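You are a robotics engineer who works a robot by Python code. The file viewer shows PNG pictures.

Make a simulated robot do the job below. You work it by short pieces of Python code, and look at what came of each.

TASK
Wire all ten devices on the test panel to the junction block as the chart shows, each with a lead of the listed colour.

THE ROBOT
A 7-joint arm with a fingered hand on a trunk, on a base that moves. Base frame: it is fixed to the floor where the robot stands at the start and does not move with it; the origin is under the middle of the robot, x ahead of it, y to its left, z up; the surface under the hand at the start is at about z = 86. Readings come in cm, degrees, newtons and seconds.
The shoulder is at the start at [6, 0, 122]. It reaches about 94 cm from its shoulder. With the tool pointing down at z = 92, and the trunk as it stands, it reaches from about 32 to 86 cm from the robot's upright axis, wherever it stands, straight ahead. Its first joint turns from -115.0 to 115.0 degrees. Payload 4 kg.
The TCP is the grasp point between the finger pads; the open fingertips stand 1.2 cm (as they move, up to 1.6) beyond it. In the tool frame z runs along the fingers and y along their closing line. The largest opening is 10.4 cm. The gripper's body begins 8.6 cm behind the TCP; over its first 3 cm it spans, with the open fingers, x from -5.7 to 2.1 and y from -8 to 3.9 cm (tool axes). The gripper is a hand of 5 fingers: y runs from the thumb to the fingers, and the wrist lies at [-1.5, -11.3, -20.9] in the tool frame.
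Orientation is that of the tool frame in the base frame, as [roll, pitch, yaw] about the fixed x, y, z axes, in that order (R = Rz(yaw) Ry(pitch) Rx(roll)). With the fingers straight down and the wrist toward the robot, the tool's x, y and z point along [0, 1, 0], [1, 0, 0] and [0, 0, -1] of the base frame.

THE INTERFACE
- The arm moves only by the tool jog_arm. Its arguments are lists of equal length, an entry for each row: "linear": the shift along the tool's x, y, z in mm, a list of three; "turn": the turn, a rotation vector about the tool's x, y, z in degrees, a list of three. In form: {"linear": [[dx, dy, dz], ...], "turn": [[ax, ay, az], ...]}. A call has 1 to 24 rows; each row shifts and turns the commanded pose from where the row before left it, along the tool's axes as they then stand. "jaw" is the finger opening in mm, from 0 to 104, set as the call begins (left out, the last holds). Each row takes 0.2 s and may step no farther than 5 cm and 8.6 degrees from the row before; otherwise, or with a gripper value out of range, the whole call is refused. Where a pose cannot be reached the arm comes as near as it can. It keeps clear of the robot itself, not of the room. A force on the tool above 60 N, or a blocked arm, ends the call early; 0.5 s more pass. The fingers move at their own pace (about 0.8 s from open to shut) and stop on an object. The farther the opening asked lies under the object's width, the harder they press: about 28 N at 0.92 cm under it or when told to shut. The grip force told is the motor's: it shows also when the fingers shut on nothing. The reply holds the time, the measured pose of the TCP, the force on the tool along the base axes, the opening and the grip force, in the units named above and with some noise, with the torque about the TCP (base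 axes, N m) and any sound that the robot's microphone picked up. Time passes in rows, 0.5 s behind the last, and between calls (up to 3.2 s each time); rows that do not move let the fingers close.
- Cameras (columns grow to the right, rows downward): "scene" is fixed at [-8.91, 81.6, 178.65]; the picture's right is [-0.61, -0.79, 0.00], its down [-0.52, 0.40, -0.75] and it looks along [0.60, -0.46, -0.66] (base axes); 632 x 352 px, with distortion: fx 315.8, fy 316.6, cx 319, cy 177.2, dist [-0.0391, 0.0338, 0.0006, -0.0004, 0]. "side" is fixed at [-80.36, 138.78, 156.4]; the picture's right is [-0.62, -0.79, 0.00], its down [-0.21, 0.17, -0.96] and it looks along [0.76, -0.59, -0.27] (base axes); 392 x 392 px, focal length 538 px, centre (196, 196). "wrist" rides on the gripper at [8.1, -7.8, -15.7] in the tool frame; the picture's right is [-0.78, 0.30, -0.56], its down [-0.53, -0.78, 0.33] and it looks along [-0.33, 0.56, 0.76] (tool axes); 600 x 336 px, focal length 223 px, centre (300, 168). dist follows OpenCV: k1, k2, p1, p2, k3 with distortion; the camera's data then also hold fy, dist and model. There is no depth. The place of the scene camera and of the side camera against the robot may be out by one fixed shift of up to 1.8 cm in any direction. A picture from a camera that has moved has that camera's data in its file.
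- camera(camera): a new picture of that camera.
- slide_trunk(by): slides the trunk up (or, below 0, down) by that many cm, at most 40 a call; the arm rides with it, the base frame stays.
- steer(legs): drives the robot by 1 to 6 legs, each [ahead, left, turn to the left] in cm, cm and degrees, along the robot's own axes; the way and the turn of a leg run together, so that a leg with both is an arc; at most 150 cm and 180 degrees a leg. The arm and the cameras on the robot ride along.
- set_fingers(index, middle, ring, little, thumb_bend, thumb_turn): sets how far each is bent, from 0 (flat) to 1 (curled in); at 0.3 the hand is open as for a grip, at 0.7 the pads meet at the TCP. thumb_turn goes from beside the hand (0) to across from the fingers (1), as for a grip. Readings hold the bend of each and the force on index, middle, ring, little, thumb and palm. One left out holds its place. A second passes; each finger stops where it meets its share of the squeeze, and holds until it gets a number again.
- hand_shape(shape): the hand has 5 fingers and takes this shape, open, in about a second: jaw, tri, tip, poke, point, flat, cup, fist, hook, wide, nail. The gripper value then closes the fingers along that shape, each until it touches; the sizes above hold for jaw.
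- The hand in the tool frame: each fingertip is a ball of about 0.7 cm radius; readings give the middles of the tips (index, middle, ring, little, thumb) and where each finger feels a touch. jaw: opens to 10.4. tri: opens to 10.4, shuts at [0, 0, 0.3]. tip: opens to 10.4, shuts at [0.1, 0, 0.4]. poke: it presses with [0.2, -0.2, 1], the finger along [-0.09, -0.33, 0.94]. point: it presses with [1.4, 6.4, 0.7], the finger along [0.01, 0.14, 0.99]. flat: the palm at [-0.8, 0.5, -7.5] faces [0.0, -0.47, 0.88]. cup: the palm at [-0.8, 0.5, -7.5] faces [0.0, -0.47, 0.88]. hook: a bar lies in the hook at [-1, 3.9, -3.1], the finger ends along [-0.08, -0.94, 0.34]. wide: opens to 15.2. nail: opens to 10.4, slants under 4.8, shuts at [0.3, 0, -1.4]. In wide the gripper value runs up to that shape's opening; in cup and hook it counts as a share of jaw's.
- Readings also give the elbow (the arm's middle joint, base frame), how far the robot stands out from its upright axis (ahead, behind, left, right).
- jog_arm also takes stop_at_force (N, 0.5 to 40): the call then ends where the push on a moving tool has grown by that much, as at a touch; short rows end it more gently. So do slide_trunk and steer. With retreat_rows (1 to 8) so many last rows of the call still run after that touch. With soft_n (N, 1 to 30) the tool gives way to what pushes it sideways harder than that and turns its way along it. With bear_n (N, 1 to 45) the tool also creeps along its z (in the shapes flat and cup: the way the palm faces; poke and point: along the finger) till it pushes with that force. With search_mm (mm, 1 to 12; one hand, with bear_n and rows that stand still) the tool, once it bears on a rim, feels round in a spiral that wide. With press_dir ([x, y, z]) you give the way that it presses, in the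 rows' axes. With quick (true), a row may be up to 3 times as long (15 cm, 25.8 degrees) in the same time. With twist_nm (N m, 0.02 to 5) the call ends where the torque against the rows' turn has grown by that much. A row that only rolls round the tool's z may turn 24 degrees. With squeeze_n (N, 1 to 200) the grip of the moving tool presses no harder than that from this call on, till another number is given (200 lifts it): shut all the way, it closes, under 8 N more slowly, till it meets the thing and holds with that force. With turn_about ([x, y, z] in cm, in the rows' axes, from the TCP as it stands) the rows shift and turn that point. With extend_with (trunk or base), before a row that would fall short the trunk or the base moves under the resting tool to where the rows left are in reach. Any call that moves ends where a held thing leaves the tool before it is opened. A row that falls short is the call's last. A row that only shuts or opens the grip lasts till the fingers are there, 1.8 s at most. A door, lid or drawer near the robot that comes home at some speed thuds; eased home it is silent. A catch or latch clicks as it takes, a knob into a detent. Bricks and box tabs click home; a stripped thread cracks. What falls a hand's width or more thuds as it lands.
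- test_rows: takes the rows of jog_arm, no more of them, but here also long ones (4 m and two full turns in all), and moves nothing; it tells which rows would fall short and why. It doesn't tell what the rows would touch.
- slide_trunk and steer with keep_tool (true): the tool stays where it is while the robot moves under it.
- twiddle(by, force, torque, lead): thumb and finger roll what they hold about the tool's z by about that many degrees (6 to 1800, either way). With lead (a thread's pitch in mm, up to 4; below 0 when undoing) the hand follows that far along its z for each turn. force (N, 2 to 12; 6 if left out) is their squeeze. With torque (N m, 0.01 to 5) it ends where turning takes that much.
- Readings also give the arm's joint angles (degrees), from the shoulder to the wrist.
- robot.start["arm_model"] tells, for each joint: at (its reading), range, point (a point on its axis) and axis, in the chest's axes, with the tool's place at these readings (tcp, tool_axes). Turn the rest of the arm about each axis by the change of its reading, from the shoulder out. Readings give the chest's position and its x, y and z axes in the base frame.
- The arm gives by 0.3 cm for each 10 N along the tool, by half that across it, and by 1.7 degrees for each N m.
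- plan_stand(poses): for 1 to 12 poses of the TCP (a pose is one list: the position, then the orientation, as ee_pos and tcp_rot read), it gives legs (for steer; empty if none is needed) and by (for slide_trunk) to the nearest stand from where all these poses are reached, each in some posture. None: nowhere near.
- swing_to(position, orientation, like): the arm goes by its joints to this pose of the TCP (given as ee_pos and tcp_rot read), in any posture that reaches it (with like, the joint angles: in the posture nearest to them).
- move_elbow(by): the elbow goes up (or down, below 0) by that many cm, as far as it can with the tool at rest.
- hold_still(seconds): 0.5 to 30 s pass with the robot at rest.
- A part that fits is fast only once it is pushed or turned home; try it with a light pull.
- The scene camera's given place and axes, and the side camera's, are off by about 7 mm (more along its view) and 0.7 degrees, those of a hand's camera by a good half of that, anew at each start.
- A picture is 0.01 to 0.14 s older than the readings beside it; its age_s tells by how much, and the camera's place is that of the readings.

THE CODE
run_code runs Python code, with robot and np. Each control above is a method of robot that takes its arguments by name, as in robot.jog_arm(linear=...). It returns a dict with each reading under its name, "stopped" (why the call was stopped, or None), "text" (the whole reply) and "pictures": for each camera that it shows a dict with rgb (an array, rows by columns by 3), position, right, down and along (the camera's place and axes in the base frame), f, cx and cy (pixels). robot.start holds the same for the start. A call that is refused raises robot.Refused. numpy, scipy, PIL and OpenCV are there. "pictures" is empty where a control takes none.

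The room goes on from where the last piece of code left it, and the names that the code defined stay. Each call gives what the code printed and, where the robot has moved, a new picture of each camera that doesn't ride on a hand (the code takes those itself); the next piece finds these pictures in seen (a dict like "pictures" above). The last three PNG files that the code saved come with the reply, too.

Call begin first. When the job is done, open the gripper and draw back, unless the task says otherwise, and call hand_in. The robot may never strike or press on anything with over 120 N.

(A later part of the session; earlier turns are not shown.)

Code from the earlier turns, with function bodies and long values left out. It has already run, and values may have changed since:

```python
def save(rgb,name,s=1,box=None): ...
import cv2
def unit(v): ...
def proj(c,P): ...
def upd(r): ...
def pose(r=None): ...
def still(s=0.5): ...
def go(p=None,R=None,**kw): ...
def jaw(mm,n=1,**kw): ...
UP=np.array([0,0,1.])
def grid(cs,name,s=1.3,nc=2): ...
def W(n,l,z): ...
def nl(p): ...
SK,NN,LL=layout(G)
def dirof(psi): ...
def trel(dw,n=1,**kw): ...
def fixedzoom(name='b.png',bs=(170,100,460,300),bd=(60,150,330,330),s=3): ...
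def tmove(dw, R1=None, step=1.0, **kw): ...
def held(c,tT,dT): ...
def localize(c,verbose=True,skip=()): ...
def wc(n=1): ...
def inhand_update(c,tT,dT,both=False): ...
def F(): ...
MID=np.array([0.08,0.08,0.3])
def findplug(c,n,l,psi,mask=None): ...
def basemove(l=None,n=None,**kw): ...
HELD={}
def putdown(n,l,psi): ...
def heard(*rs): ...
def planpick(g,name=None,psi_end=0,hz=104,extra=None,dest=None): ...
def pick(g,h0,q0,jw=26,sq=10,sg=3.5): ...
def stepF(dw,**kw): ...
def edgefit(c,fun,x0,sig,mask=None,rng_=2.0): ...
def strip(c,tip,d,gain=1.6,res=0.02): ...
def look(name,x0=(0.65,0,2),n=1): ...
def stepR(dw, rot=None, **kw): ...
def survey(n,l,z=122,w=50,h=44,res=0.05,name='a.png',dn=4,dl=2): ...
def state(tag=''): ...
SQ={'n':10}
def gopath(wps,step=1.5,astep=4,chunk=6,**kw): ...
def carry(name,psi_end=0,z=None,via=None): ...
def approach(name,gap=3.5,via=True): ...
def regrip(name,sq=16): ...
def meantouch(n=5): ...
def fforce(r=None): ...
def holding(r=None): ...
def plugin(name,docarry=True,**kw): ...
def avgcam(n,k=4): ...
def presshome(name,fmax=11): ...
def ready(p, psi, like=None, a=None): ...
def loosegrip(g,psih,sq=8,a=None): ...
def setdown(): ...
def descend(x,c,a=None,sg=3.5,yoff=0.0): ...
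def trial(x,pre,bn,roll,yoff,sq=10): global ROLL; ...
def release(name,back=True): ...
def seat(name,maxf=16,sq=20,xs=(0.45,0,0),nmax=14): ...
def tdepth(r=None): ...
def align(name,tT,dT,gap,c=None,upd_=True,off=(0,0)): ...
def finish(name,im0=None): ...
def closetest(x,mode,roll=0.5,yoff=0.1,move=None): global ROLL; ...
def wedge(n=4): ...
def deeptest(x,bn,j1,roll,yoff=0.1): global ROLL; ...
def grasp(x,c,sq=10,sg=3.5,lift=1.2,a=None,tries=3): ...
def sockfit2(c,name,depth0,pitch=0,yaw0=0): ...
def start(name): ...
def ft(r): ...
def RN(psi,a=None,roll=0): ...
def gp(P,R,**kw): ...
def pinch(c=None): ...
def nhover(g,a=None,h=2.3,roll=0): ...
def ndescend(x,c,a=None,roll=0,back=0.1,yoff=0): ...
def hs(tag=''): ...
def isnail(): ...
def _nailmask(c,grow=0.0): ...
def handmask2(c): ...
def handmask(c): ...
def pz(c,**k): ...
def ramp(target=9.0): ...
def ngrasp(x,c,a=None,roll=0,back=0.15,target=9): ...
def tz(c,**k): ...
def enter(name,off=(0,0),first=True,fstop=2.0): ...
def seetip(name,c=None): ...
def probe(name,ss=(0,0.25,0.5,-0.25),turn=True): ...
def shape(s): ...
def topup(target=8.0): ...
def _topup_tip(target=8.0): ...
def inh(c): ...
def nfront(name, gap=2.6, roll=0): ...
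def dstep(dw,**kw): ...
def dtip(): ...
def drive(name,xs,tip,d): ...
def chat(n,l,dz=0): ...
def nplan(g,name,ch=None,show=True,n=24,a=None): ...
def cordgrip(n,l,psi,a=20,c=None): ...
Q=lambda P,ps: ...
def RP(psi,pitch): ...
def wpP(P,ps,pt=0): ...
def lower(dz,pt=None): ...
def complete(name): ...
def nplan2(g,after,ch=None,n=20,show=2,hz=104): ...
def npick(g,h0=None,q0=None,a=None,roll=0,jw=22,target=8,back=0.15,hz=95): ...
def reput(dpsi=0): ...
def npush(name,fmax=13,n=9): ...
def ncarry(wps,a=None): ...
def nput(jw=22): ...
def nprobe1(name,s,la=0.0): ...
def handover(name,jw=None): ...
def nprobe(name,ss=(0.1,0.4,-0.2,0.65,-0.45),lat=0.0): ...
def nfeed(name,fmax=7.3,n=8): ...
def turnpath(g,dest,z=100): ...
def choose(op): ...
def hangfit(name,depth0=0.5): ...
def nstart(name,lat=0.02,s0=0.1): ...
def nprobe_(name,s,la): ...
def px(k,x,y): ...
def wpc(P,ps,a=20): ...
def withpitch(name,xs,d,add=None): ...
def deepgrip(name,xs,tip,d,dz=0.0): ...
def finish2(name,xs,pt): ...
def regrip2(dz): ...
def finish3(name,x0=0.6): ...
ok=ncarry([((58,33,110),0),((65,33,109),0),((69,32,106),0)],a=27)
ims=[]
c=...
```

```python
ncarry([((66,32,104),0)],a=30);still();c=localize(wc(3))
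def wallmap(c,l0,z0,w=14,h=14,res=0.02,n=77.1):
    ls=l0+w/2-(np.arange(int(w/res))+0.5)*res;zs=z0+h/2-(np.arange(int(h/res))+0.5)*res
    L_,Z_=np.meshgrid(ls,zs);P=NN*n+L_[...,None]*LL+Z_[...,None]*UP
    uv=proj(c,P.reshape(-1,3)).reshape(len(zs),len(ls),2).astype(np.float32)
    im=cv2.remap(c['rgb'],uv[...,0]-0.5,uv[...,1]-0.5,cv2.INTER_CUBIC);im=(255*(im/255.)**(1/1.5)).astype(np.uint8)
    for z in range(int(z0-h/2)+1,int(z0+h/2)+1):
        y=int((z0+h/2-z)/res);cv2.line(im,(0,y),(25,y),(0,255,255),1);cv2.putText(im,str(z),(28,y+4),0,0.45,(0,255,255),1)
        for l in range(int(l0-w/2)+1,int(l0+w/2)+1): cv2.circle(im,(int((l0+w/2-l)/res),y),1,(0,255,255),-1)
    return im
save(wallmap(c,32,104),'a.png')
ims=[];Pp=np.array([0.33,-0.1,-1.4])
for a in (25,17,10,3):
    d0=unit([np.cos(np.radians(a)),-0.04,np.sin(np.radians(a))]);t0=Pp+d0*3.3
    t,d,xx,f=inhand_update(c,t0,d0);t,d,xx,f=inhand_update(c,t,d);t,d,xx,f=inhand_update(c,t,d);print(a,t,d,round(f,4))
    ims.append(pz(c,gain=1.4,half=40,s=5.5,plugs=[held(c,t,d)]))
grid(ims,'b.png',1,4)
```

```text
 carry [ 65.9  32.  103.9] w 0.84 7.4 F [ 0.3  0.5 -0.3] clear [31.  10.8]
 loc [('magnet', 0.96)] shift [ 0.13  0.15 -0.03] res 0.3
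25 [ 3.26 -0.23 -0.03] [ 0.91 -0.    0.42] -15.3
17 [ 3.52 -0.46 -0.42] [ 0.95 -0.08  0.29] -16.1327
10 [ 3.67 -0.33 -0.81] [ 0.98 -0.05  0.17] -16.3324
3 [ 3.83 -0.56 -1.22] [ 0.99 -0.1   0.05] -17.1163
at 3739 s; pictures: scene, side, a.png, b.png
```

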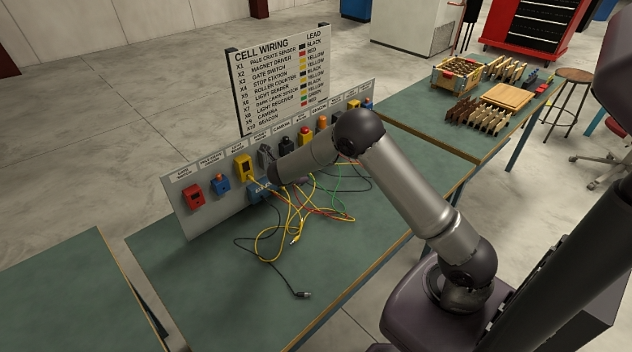

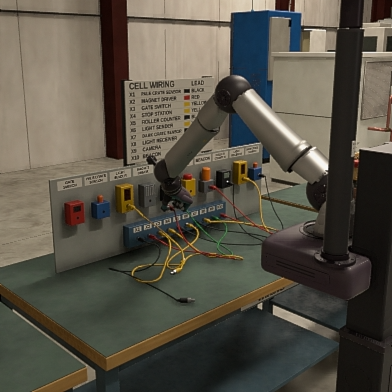

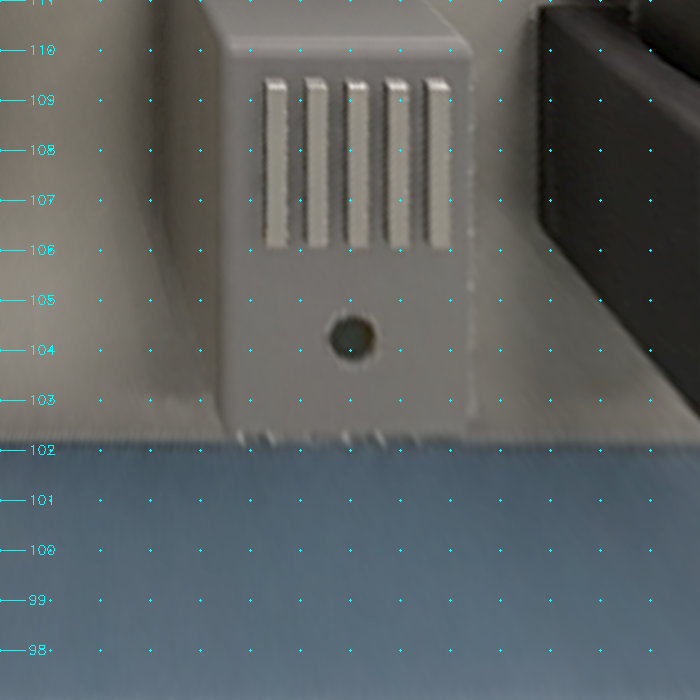

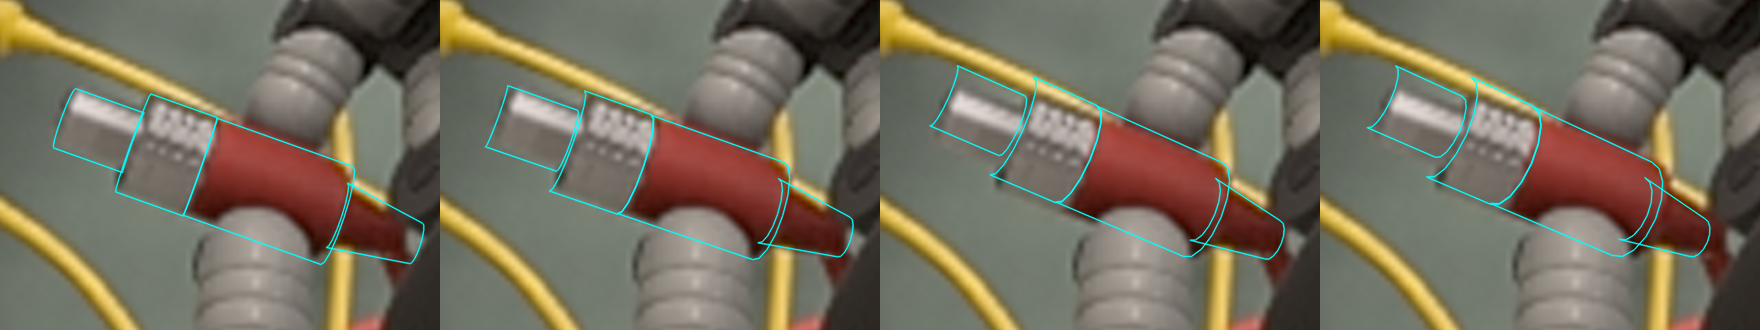

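```python
R=RN(0,30)
ok=gopath([wpc((68,32,99.8),0,30),wpc((72.5,32,99.8),0,30)],step=1.0);still();hs();state()
c=wc(2);ims=[pz(c,gain=1.4,half=50,s=4)]
r=gp(W(74.55,32,99.8),R,step=0.4,stop_at_force=2.5);still();hs();state();c=wc(2);ims.append(pz(c,gain=1.4,half=50,s=4))
grid(ims,'a.png',1.3,2)
```

```text
z [72.36 31.94 99.82] w 0.84 ff 7.3 [7.3, 0.0, 0.1, 0.0, 7.4, 0.0] touch [[0.33, 0.62, -1.3], None, None, None, [0.31, -0.76, -1.57]] F [-0.5 -0.1 -0.3]  
 tcp [72.88 31.88 98.47] q [-13.  63.  -6.  66. 124. -46. -30.] clear 24.0 3.9 w 0.84 ff 7.3 [7.3, 0.0, 0.1, 0.0, 7.4, 0.0]  
 z [74.73 32.13 99.85] w 0.84 ff 6.8 [7.5, 0.1, 0.0, 0.1, 7.3, 0.1] touch [[0.36, 0.58, -1.33], None, None, None, [0.26, -0.8, -1.5]] F [-0.2 -0.1 -0.6]  
 tcp [75.25 32.07 98.5 ] q [-12.  66.  -4.  60. 125. -48. -33.] clear 22.1 2.0 w 0.84 ff 6.8 [7.5, 0.1, 0.0, 0.1, 7.3, 0.1]
at 3745 s; pictures: scene, side, a.png
```

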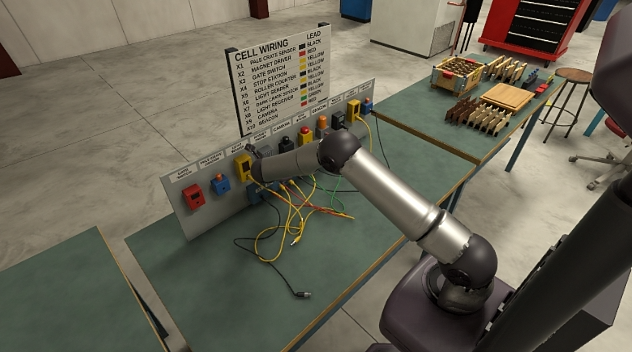

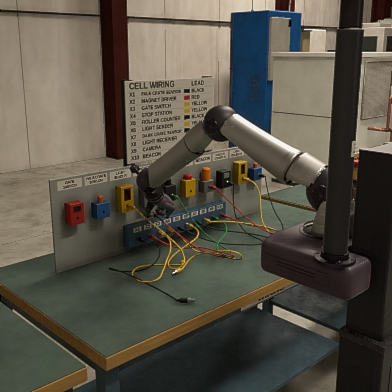

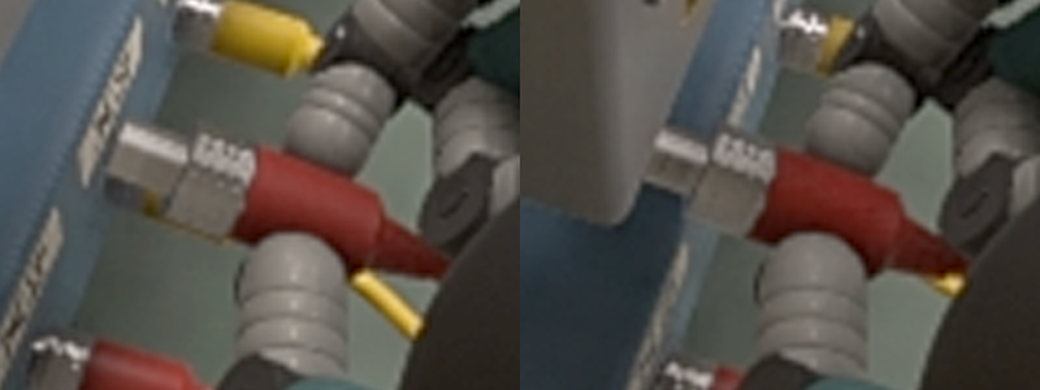

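```python
r,f_=stepF(NN*0.15);ims=[]
for i in range(12):
    z=pinch()[2]
    if z>101.85: break
    r,f_=stepF(UP*min(0.28,101.98-z));print(nl(pinch()).round(2),f_,r['finger forces'][0],r['gripper_width'])
    c=wc(1);ims.append(pz(c,gain=1.4,half=45,s=3.6))
    if f_[2]<-3.5 or not holding(): break
grid(ims,'a.png',1,4)
```

```text
[ 74.77  32.11 100.01] [-0.24 -0.04 -0.77] 7.5 0.84
[ 74.77  32.02 100.39] [-0.62  0.01 -0.67] 7.4 0.84
[ 74.86  32.08 100.65] [-0.09 -0.54 -0.39] 8.0 0.84
[ 74.91  32.13 100.86] [-0.59 -0.08 -0.52] 8.1 0.83
[ 74.77  32.06 101.06] [-0.12  0.05 -0.84] 8.0 0.83
[ 74.7   32.03 101.39] [-0.21 -0.37 -1.74] 8.0 0.83
[ 74.75  32.15 101.7 ] [-0.57 -0.12 -1.77] 7.9 0.83
[ 74.86  32.01 102.07] [-0.82 -0.46 -1.81] 7.5 0.82
at 3754 s; pictures: scene, side, a.png
```

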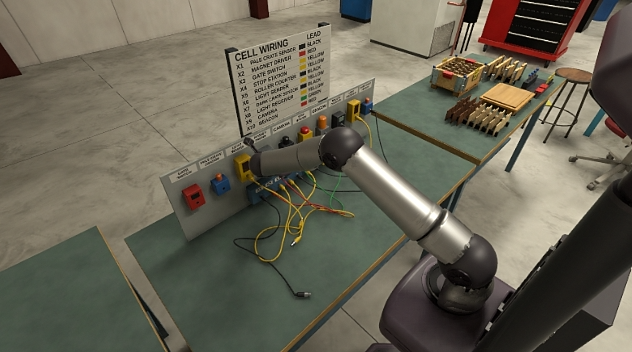

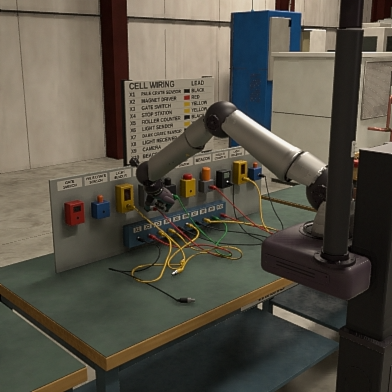

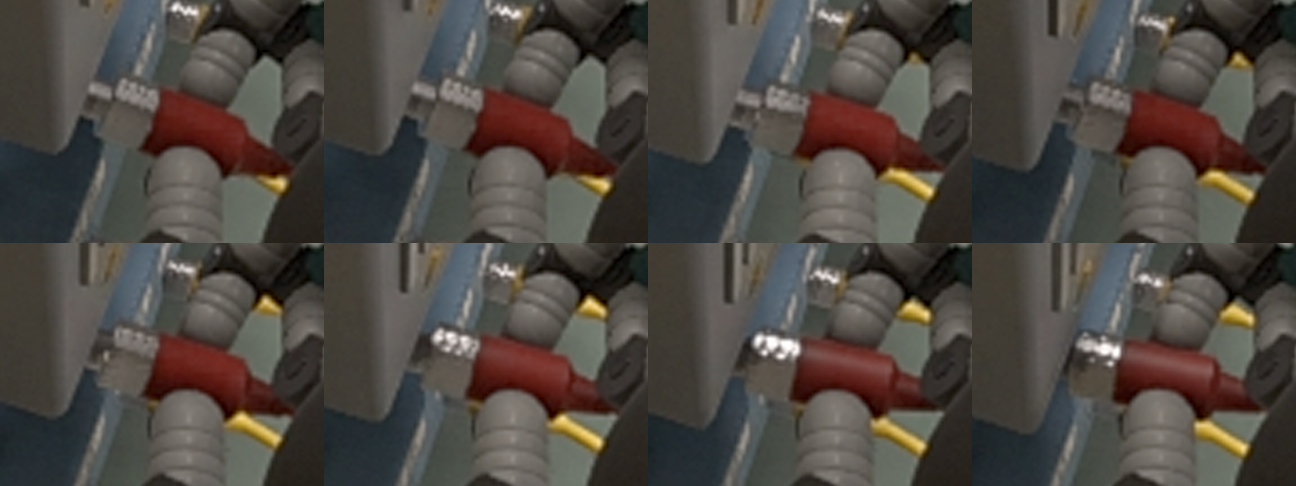

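```python
r,f_=stepF(UP*-0.5);c=wc(1);ims=[pz(c,gain=1.4,half=40,s=5.5)];hs()
trel(NN*-2.5,4);jaw(0,3,squeeze_n=10);SQ['n']=10;still();c=wc(3);hs()
for a in (35,30,25,20):
    d0=unit([np.cos(np.radians(a)),-0.04,np.sin(np.radians(a))]);t0=Pp+d0*3.3
    t,d,xx,f=inhand_update(c,t0,d0);t,d,xx,f=inhand_update(c,t,d);t,d,xx,f=inhand_update(c,t,d);print(a,t,d,round(f,4))
    ims.append(pz(c,gain=1.4,half=40,s=5.5,plugs=[held(c,t,d)]))
ims.append(pz(c,gain=1.4,half=40,s=5.5))
grid(ims,'b.png',1,3)
```

```text
z [ 74.78  32.09 101.51] w 0.81 ff 7.2 [6.9, 0.1, 0.1, 0.0, 6.6, 0.0] touch [[0.31, 0.64, -1.3], None, None, None, [0.28, -0.81, -1.31]] F [-0.  -0.1 -0.2]  
 z [ 72.21  32.2  101.52] w 0.82 ff 5.2 [5.3, 0.0, 0.0, 0.1, 4.9, 0.0] touch [[0.31, 0.59, -1.23], None, None, None, [0.25, -0.75, -1.36]] F [ 0.  -0.2 -0.1]  
35 [ 3.   -0.32  0.47] [ 0.82 -0.02  0.57] -16.6195
30 [ 3.19 -0.45  0.25] [ 0.86 -0.06  0.5 ] -17.3789
25 [ 3.36 -0.58  0.01] [ 0.9  -0.1   0.42] -17.8646
20 [ 3.5  -0.7  -0.25] [ 0.93 -0.13  0.34] -17.5725
at 3757 s; pictures: scene, side, b.png
```

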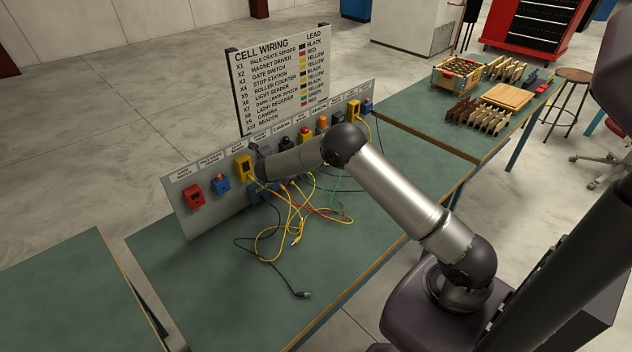

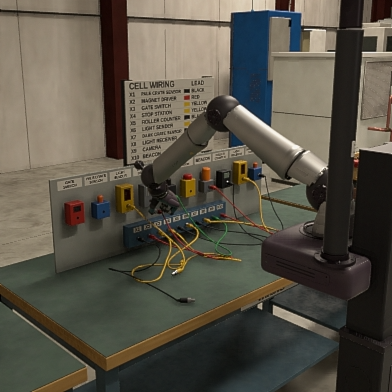

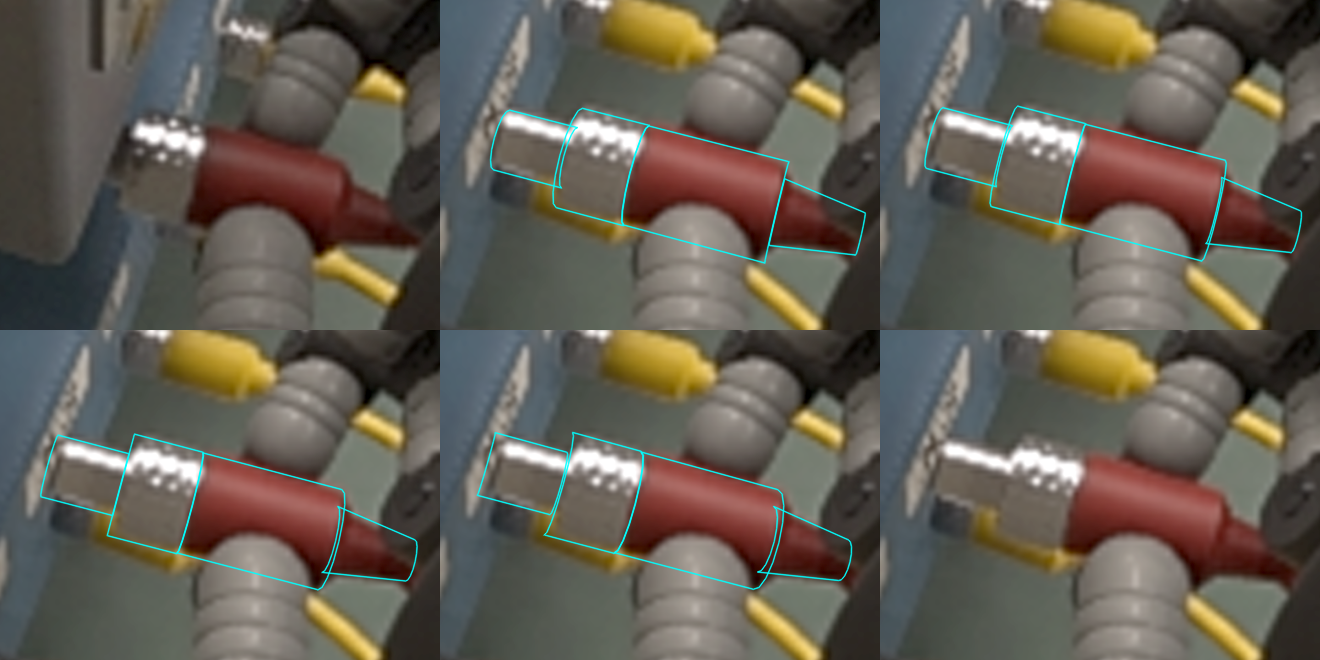

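```python
a=27;d0=unit([np.cos(np.radians(a)),-0.08,np.sin(np.radians(a))]);t0=Pp+d0*3.3
t,d,xx,f=inhand_update(c,t0,d0);t,d,xx,f=inhand_update(c,t,d);HELD.update(t=t,d=d);print(t,d)
ramp(9);hs()
tmove(NN*-1.5+UP*2.5,step=0.6)
ok=nstart('magnet');state()
```

```text
[ 3.28 -0.53  0.1 ] [ 0.89 -0.08  0.45]
 z [ 72.21  32.2  101.52] w 0.81 ff 9.8 [8.6, 0.1, 0.0, 0.0, 8.3, 0.0] touch [[0.43, 0.62, -1.37], None, None, None, [0.45, -0.78, -1.22]] F [ 0.3 -0.3 -0.2]  
  front: tip [-3.12  0.02 -0.01] yaw -1.6 F [-0.4 -0.1 -0.7] 5.7
 loc [('magnet', 0.96)] shift [-0.14 -0.07  0.01] res 0.3
  front: tip [-2.63 -0.01  0.03] yaw -0.9 F [-0.4 -0.2 -0.3] 5.6
  probe 0.1 steps 5 tip [ 0.2   0.01 -0.09] across 0.05 yaw 2.7 [[-1.4, -0.0, 0.2], [-3.6, 0.0, -0.2]] 8.4 0.86
  probe -0.2 steps 6 tip [0.37 0.02 0.19] across -0.06 yaw -0.8 [[-2.0, 0.5, 0.2], [-3.7, 0.5, 0.4]] 9.3 0.8
  feed: pinch [-2.86 -0.16  0.18] tip [ 0.45 -0.01  0.09] yaw -1.6 F [-4.63  0.15 -0.77] 9.7 9.4 0.79 
  feed: pinch [-2.73 -0.13  0.08] tip [0.57 0.   0.08] yaw -1.6 F [-4.66  0.06 -0.37] 9.8 9.3 0.79 
  feed: pinch [-2.6  -0.12  0.07] tip [0.62 0.02 0.09] yaw -1.6 F [-6.17  0.23 -0.44] 10.1 9.6 0.79 
  feed: pinch [-2.47 -0.12  0.08] tip [0.67 0.02 0.09] yaw -1.6 F [-8.34  0.05 -0.33] 9.7 9.3 0.79 
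started True
 tcp [ 75.    31.67 103.02] q [-11.  64.  -2.  54. 130. -57. -41.] clear 22.8 1.8 w 0.79 ff 10.0 [9.7, 0.0, 0.1, 0.0, 9.3, 0.1]
at 3786 s; pictures: scene, side, a.png
```

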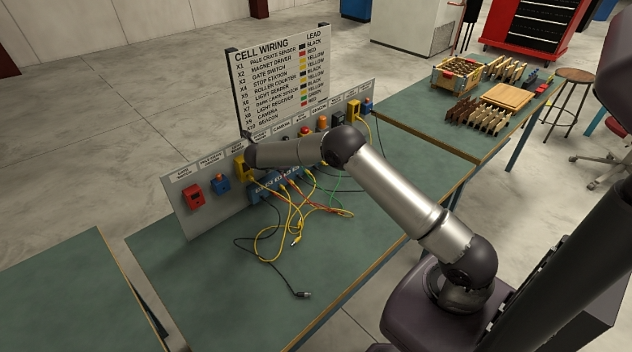

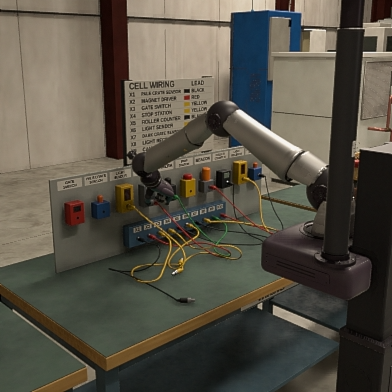

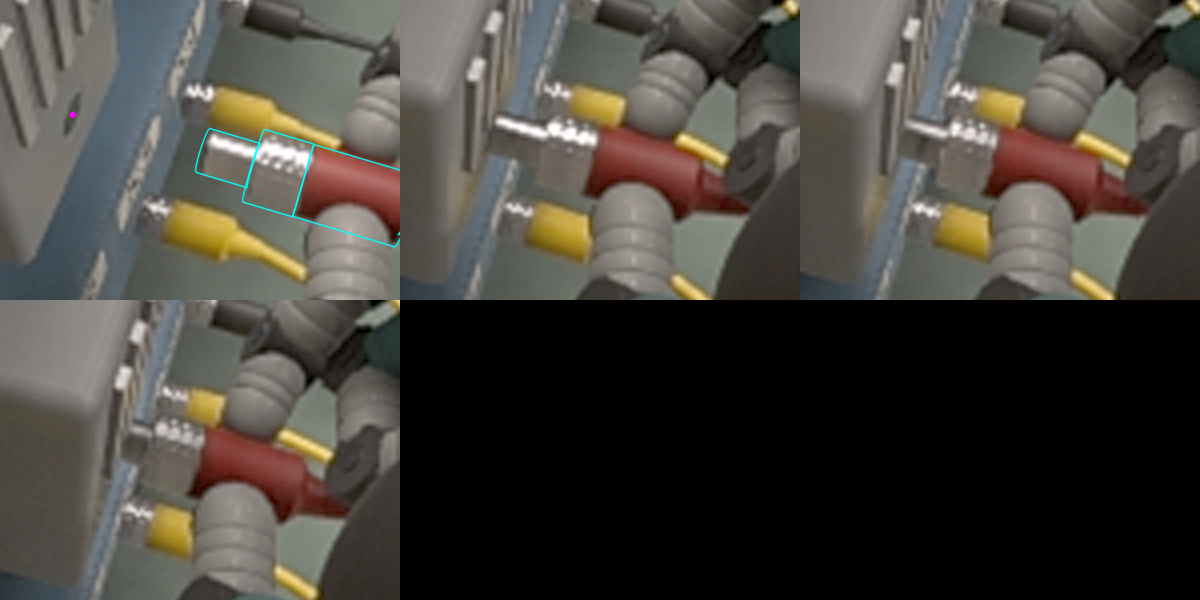

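```python
xs,tip,d,ims=handover('magnet');save(np.vstack(ims),'a.png',1.5)
c=wc(2);save(c['rgb'],'b.png',1.6)
```

```text
open [0.0, 0.0, 0.0, 0.0, 0.0, 0.0] 2.18 None 
no sockets
   hang: views [0.42 0.03 1.29] [0.54 0.01 0.39] pitch -2.7 yaw 0.2 -> [0.36 0.04 0.44]
at 3799 s; pictures: scene, side, a.png, b.png
```

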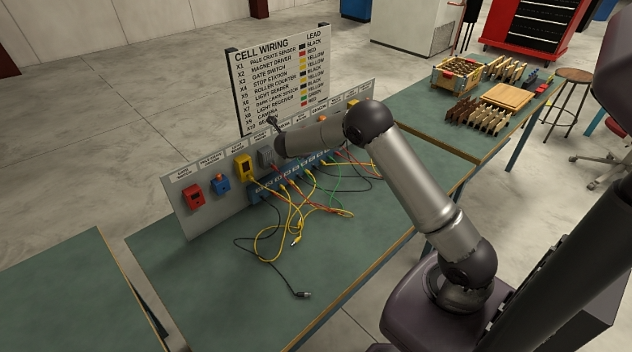

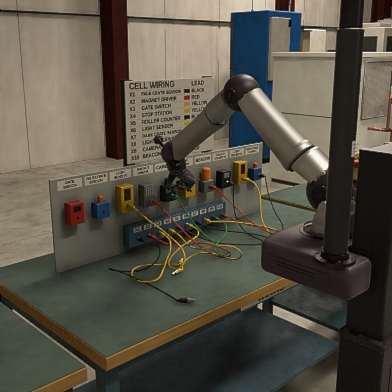

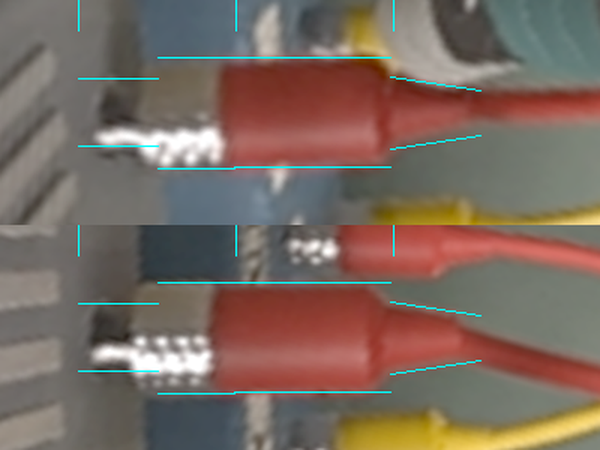

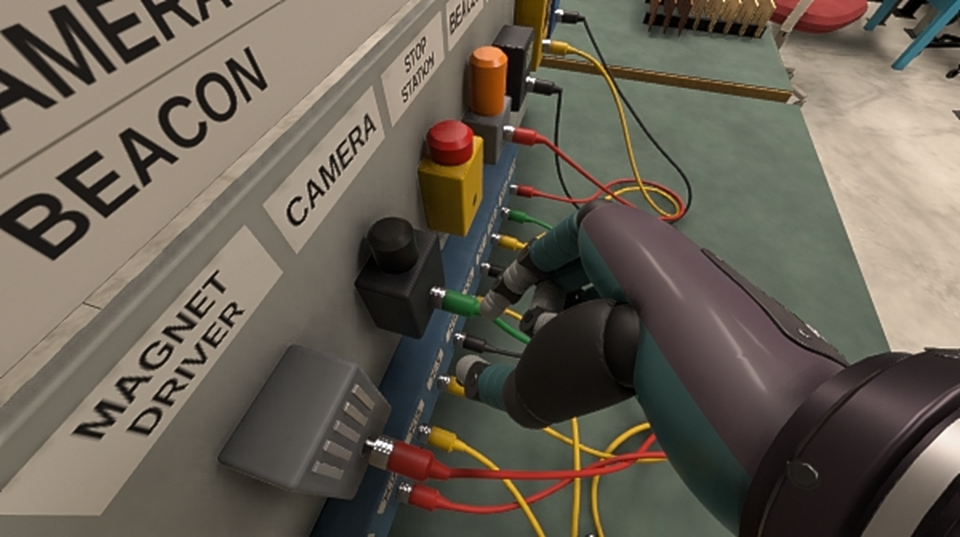

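```python
finish2('magnet',np.array([0.52,0.03,0.5]),1.5)
```

```text
no sockets
no sockets
   deep grip w 1.37 [9.8, 0.1, 0.0, 0.1, 9.3, 0.0] (array([0.35, 0.25]), array([0.23, 0.17])) [ 0.04 -0.57  0.43]
no sockets
no sockets
   seen [ 0.54  0.02 -1.57] pinch [-2.83 -0.08 -0.37] | push 0.24 [-10.98   0.05   0.09] 18.0  
no sockets
   seen [ 0.47 -0.02 -0.29] pinch [-2.83 -0.22 -0.45] | push 0.24 [-14.39   0.04  -0.79] 17.6  
no sockets
   seen [0.52 0.02 1.39] pinch [-2.77 -0.2  -0.22] | push 0.24 [-16.45  -0.49   0.28] 18.9  
RESULT magnet False
 tcp [ 74.18  31.84 104.2 ] q [-14.  59.  -7.  65. 124. -49. -27.] clear 25.6 3.0 w 1.24 ff 20.1 [19.0, 0.0, 0.0, 0.1, 19.2, 0.0]
at 3816 s; pictures: scene, side, b.png
```

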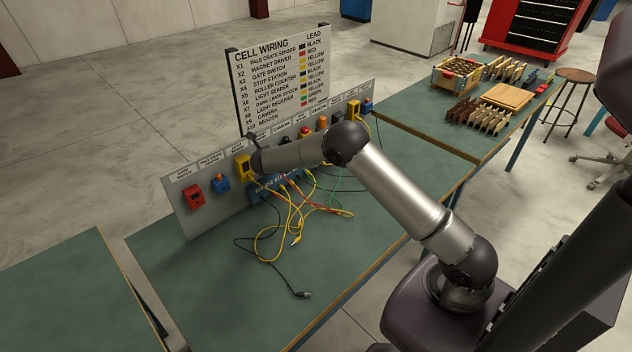

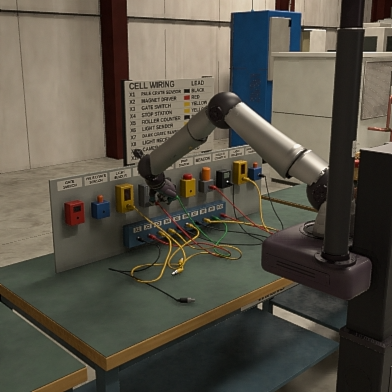

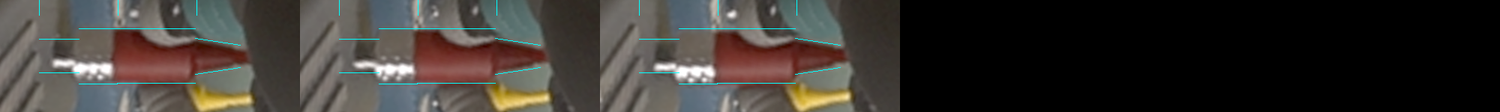

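```python
c,x_,fun,pm=look('magnet',(0.55,0,0),2);print(x_,pm,F(),tdepth());ims=[tz(c,gain=1.6,half=50,s=4)]
r,f_=stepF(UP*0.15);print(f_,nl(pose()[0]+pose()[1]@MID-SK['magnet']),tdepth())
r,f_=stepF(UP*0.12);print(f_,nl(pose()[0]+pose()[1]@MID-SK['magnet']),tdepth())
c,x_,fun,pm=look('magnet',(0.55,0,0),2);print(x_,pm);ims.append(tz(c,gain=1.6,half=50,s=4))
def pushon(name,fmax=18,n=9):
    r,f_=stepF([0,0,0]);snap=False
    for i in range(n):
        m=np.hypot(f_[1],f_[2]+0.4)
        r,f_=stepF(NN*(0.2 if m<1.4 else 0.05)+LL*np.clip(f_[1]*0.08,-.15,.15)+UP*(np.clip((f_[2]+0.5)*0.06,-.15,.15)+0.045));print(f_,heard(r),r['finger forces'][0],r['gripper_width'],nl(pose()[0]+pose()[1]@MID-SK[name]))
        if 'snap' in heard(r): snap=True
        if snap or -f_[0]>fmax or not holding(): break
    return snap,f_
snap,f_=pushon('magnet')
c,x_,fun,pm=look('magnet',(0.9,0,0),2);print(x_,pm);ims.append(tz(c,gain=1.6,half=50,s=4));grid(ims,'a.png',1.2,3)
```

```text
no sockets
[ 0.51 -0.04 -0.39] [-2.75 -0.14 -0.18] [-6.16 -0.73  1.32] (array([0.35, 0.35]), array([ 0.25, -0.03]))
[-5.09 -1.15 -0.64] [-2.6  -0.06 -0.27] (array([0.39, 0.36]), array([0.25, 0.07]))
[-5.47 -0.1  -0.88] [-2.69 -0.06 -0.09] (array([0.33, 0.35]), array([0.27, 0.01]))
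no sockets
[ 0.59  0.02 -1.29] [-2.69 -0.07 -0.27]
[-8.19 -0.51 -1.  ]  18.5 1.22 [-2.53 -0.25 -0.01]
[-12.19   0.02  -0.23]  18.4 1.22 [-2.49 -0.26 -0.04]
[-15.1    0.    -0.66]  18.1 1.2 [-2.5  -0.32 -0.08]
[-16.89  -0.43  -0.33]  17.7 1.17 [-2.25 -0.18  0.14]
[-17.22  -0.09   0.62]  17.6 1.17 [-2.2  -0.15  0.25]
[-17.98  -0.67  -0.27]  17.0 1.16 [-1.92 -0.3   0.2 ]
[-19.05   0.49   0.4 ]  16.2 1.15 [-1.8  -0.33  0.23]
no sockets
[ 0.75 -0.02  5.53] [-1.79 -0.29  0.27]
at 3825 s; pictures: scene, side, a.png
```

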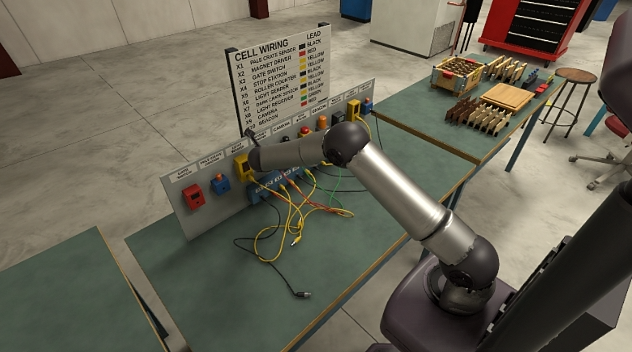

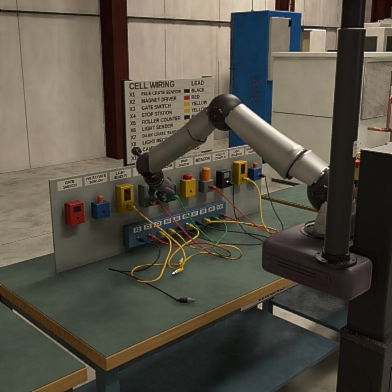

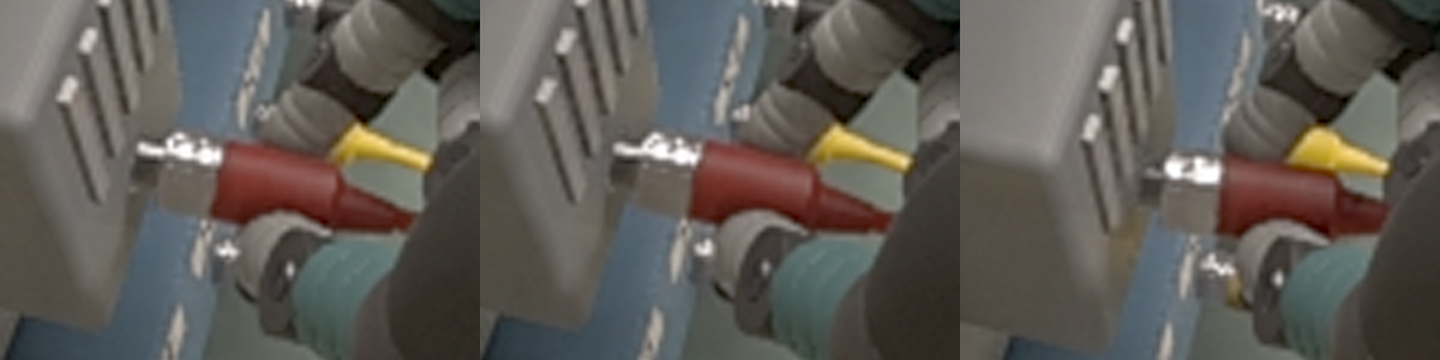

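```python
r,f_=stepF(NN*-0.35+LL*0.15-UP*0.15);print(f_)
r,f_=stepF(NN*min(f_[0]+3,0)*0.035+LL*0.08-UP*0.08);print(f_)
r=jaw(23,4);print(r['finger forces'],heard(r))
r=tmove(UP*3-NN*2,step=0.8,stop_at_force=4);print(r['stopped'])
xs,tip,d,ims=hangfit('magnet',0.65);save(np.vstack(ims),'a.png',1.5)
```

```text
[-13.96  -1.3    2.2 ]
[-7.33 -2.    2.63]
[0.1, 0.0, 0.0, 0.0, 0.0, 0.1] 
None
no sockets
   hang: views [0.7  0.01 3.47] [ 0.66 -0.03  4.24] pitch 2.3 yaw 4.4 -> [0.74 0.03 4.91]
at 3837 s; pictures: scene, side, a.png
```

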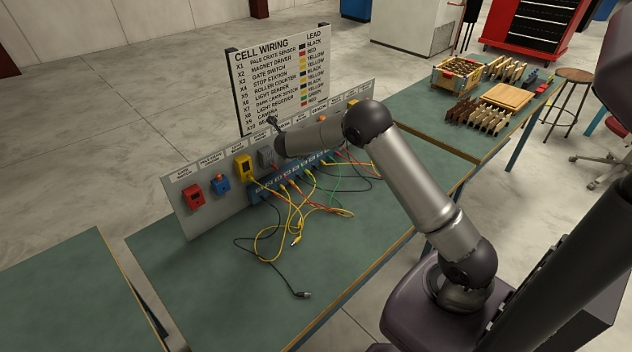

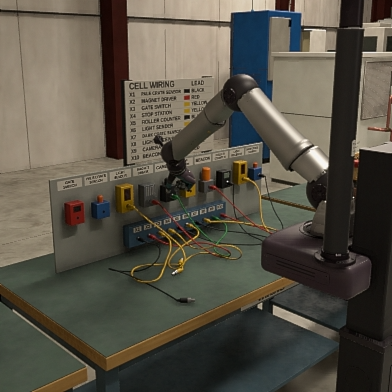

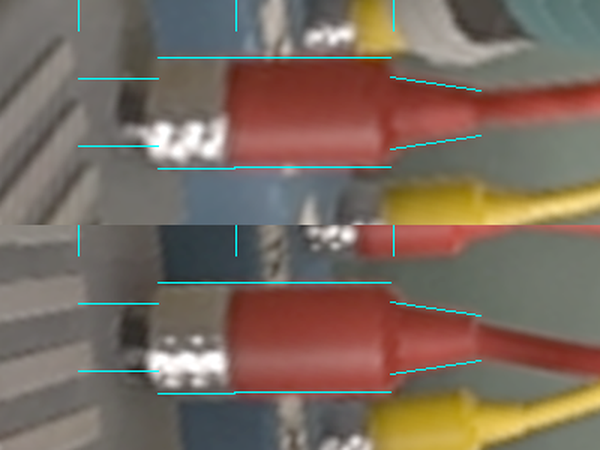

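```python
xs=np.array([0.7,0.02,4.2]);d=unit(dirof(xs[2])+UP*np.tan(np.radians(0.8)));tip=SK['magnet']+d*xs[0]
ok=deepgrip('magnet',xs,tip,d);still();print(ok,F(),tdepth())
c,x_,fun,pm=look('magnet',(0.7,0,1),2);print(x_,pm);save(np.hstack([tz(c,gain=1.6,half=50,s=5)]),'a.png')
```

```text
no sockets
no sockets
   deep grip w 1.53 [8.8, 0.0, 0.1, 0.1, 8.4, 0.0] (array([0.25, 0.16]), array([0.34, 0.1 ])) [-0.37 -0.54 -0.11]
True [-0.83 -2.47  0.07] (array([0.22, 0.26]), array([0.31, 0.05]))
no sockets
[ 0.61  0.   -4.53] [-2.67  0.12 -0.19]
at 3849 s; pictures: scene, side, a.png
```

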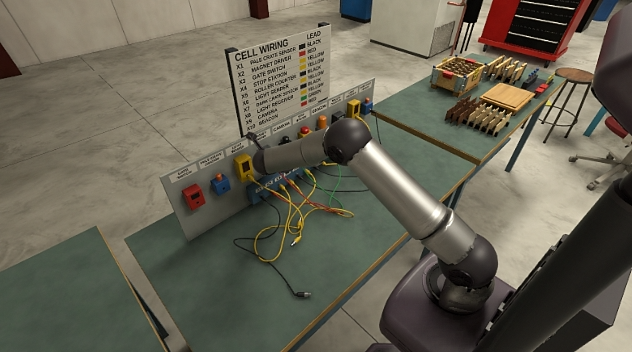

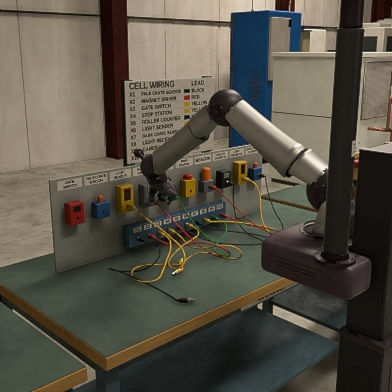

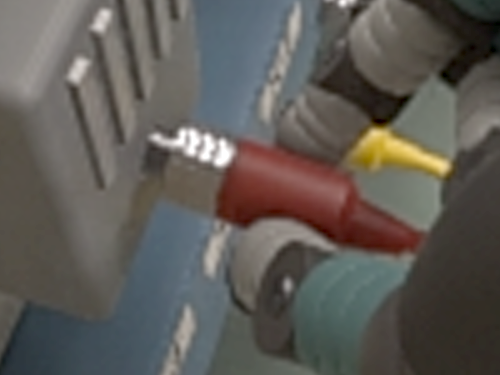

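```python
r,f_=stepF(UP*0.1-LL*0.05);print(f_)
ok,st=seat('magnet',xs=x_,maxf=18)
if st: grid(st,'b.png',0.75,5)
if ok: save(release('magnet'),'a.png',1.2)
print(ok);state()
```

```text
[-1.23 -1.84 -1.03]
no sockets
   seen [ 0.61 -0.14 -3.24] pinch [-2.5  -0.08 -0.1 ] | push 0.24 [-7.25  0.32  0.17] 17.2  
no sockets
   seen [ 0.69 -0.21 -2.34] pinch [-2.4  -0.11  0.07] | push 0.24 [-11.16   0.82   0.11] 17.2  
no sockets
   seen [ 0.68 -0.17 -0.67] pinch [-2.36 -0.17  0.03] | push 0.24 [-12.22   0.61  -0.01] 16.6 snap 
no sockets
   seen [ 0.99 -0.05  0.61] pinch [-2.13 -0.11  0.04] | push 0.2 [-12.28   0.41   0.41] 16.2  
no sockets
 released; depth fit [1.16 0.05 3.34]   
True
 tcp [ 72.08  31.95 107.58] q [-14.  50.  -7.  76. 120. -42. -29.] clear 28.8 5.5 w 2.58 ff 0.0 [0.0, 0.0, 0.0, 0.0, 0.0, 0.0]
at 3863 s; pictures: scene, side, b.png, a.png
```

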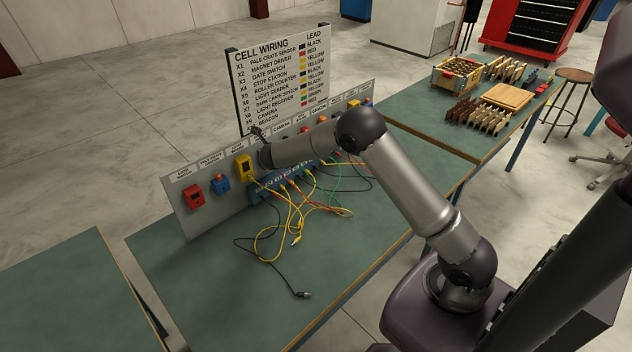

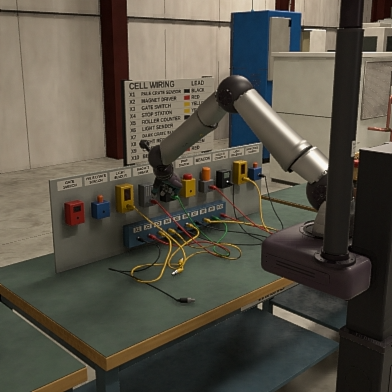

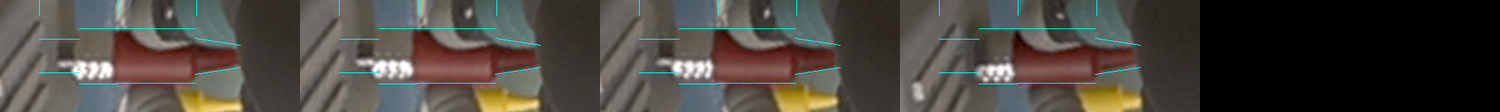

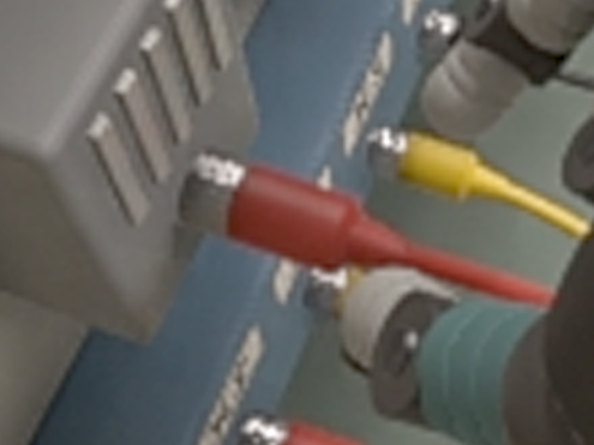

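```python
tmove(UP*6-NN*4,step=1.5);go(W(56,33,116),step=2)
basemove(n=-6,l=32)
c=survey(48,36,z=122,w=52,h=38,res=0.04,dn=10,dl=-4);cS=c
save(c['rgb'],'b.png',2)
```

```text
base [ -5.94  31.96  -0.35 121.92] None
survey tcp [ 50.54  33.   102.73] q [  4.  32.   8. 109. 142. -23. -41.] clear 43.6 16.1 w 2.58 ff 0.1 [0.1, 0.1, 0.0, 0.1, 0.0, 0.0]
at 3870 s; pictures: scene, side, a.png, b.png
```

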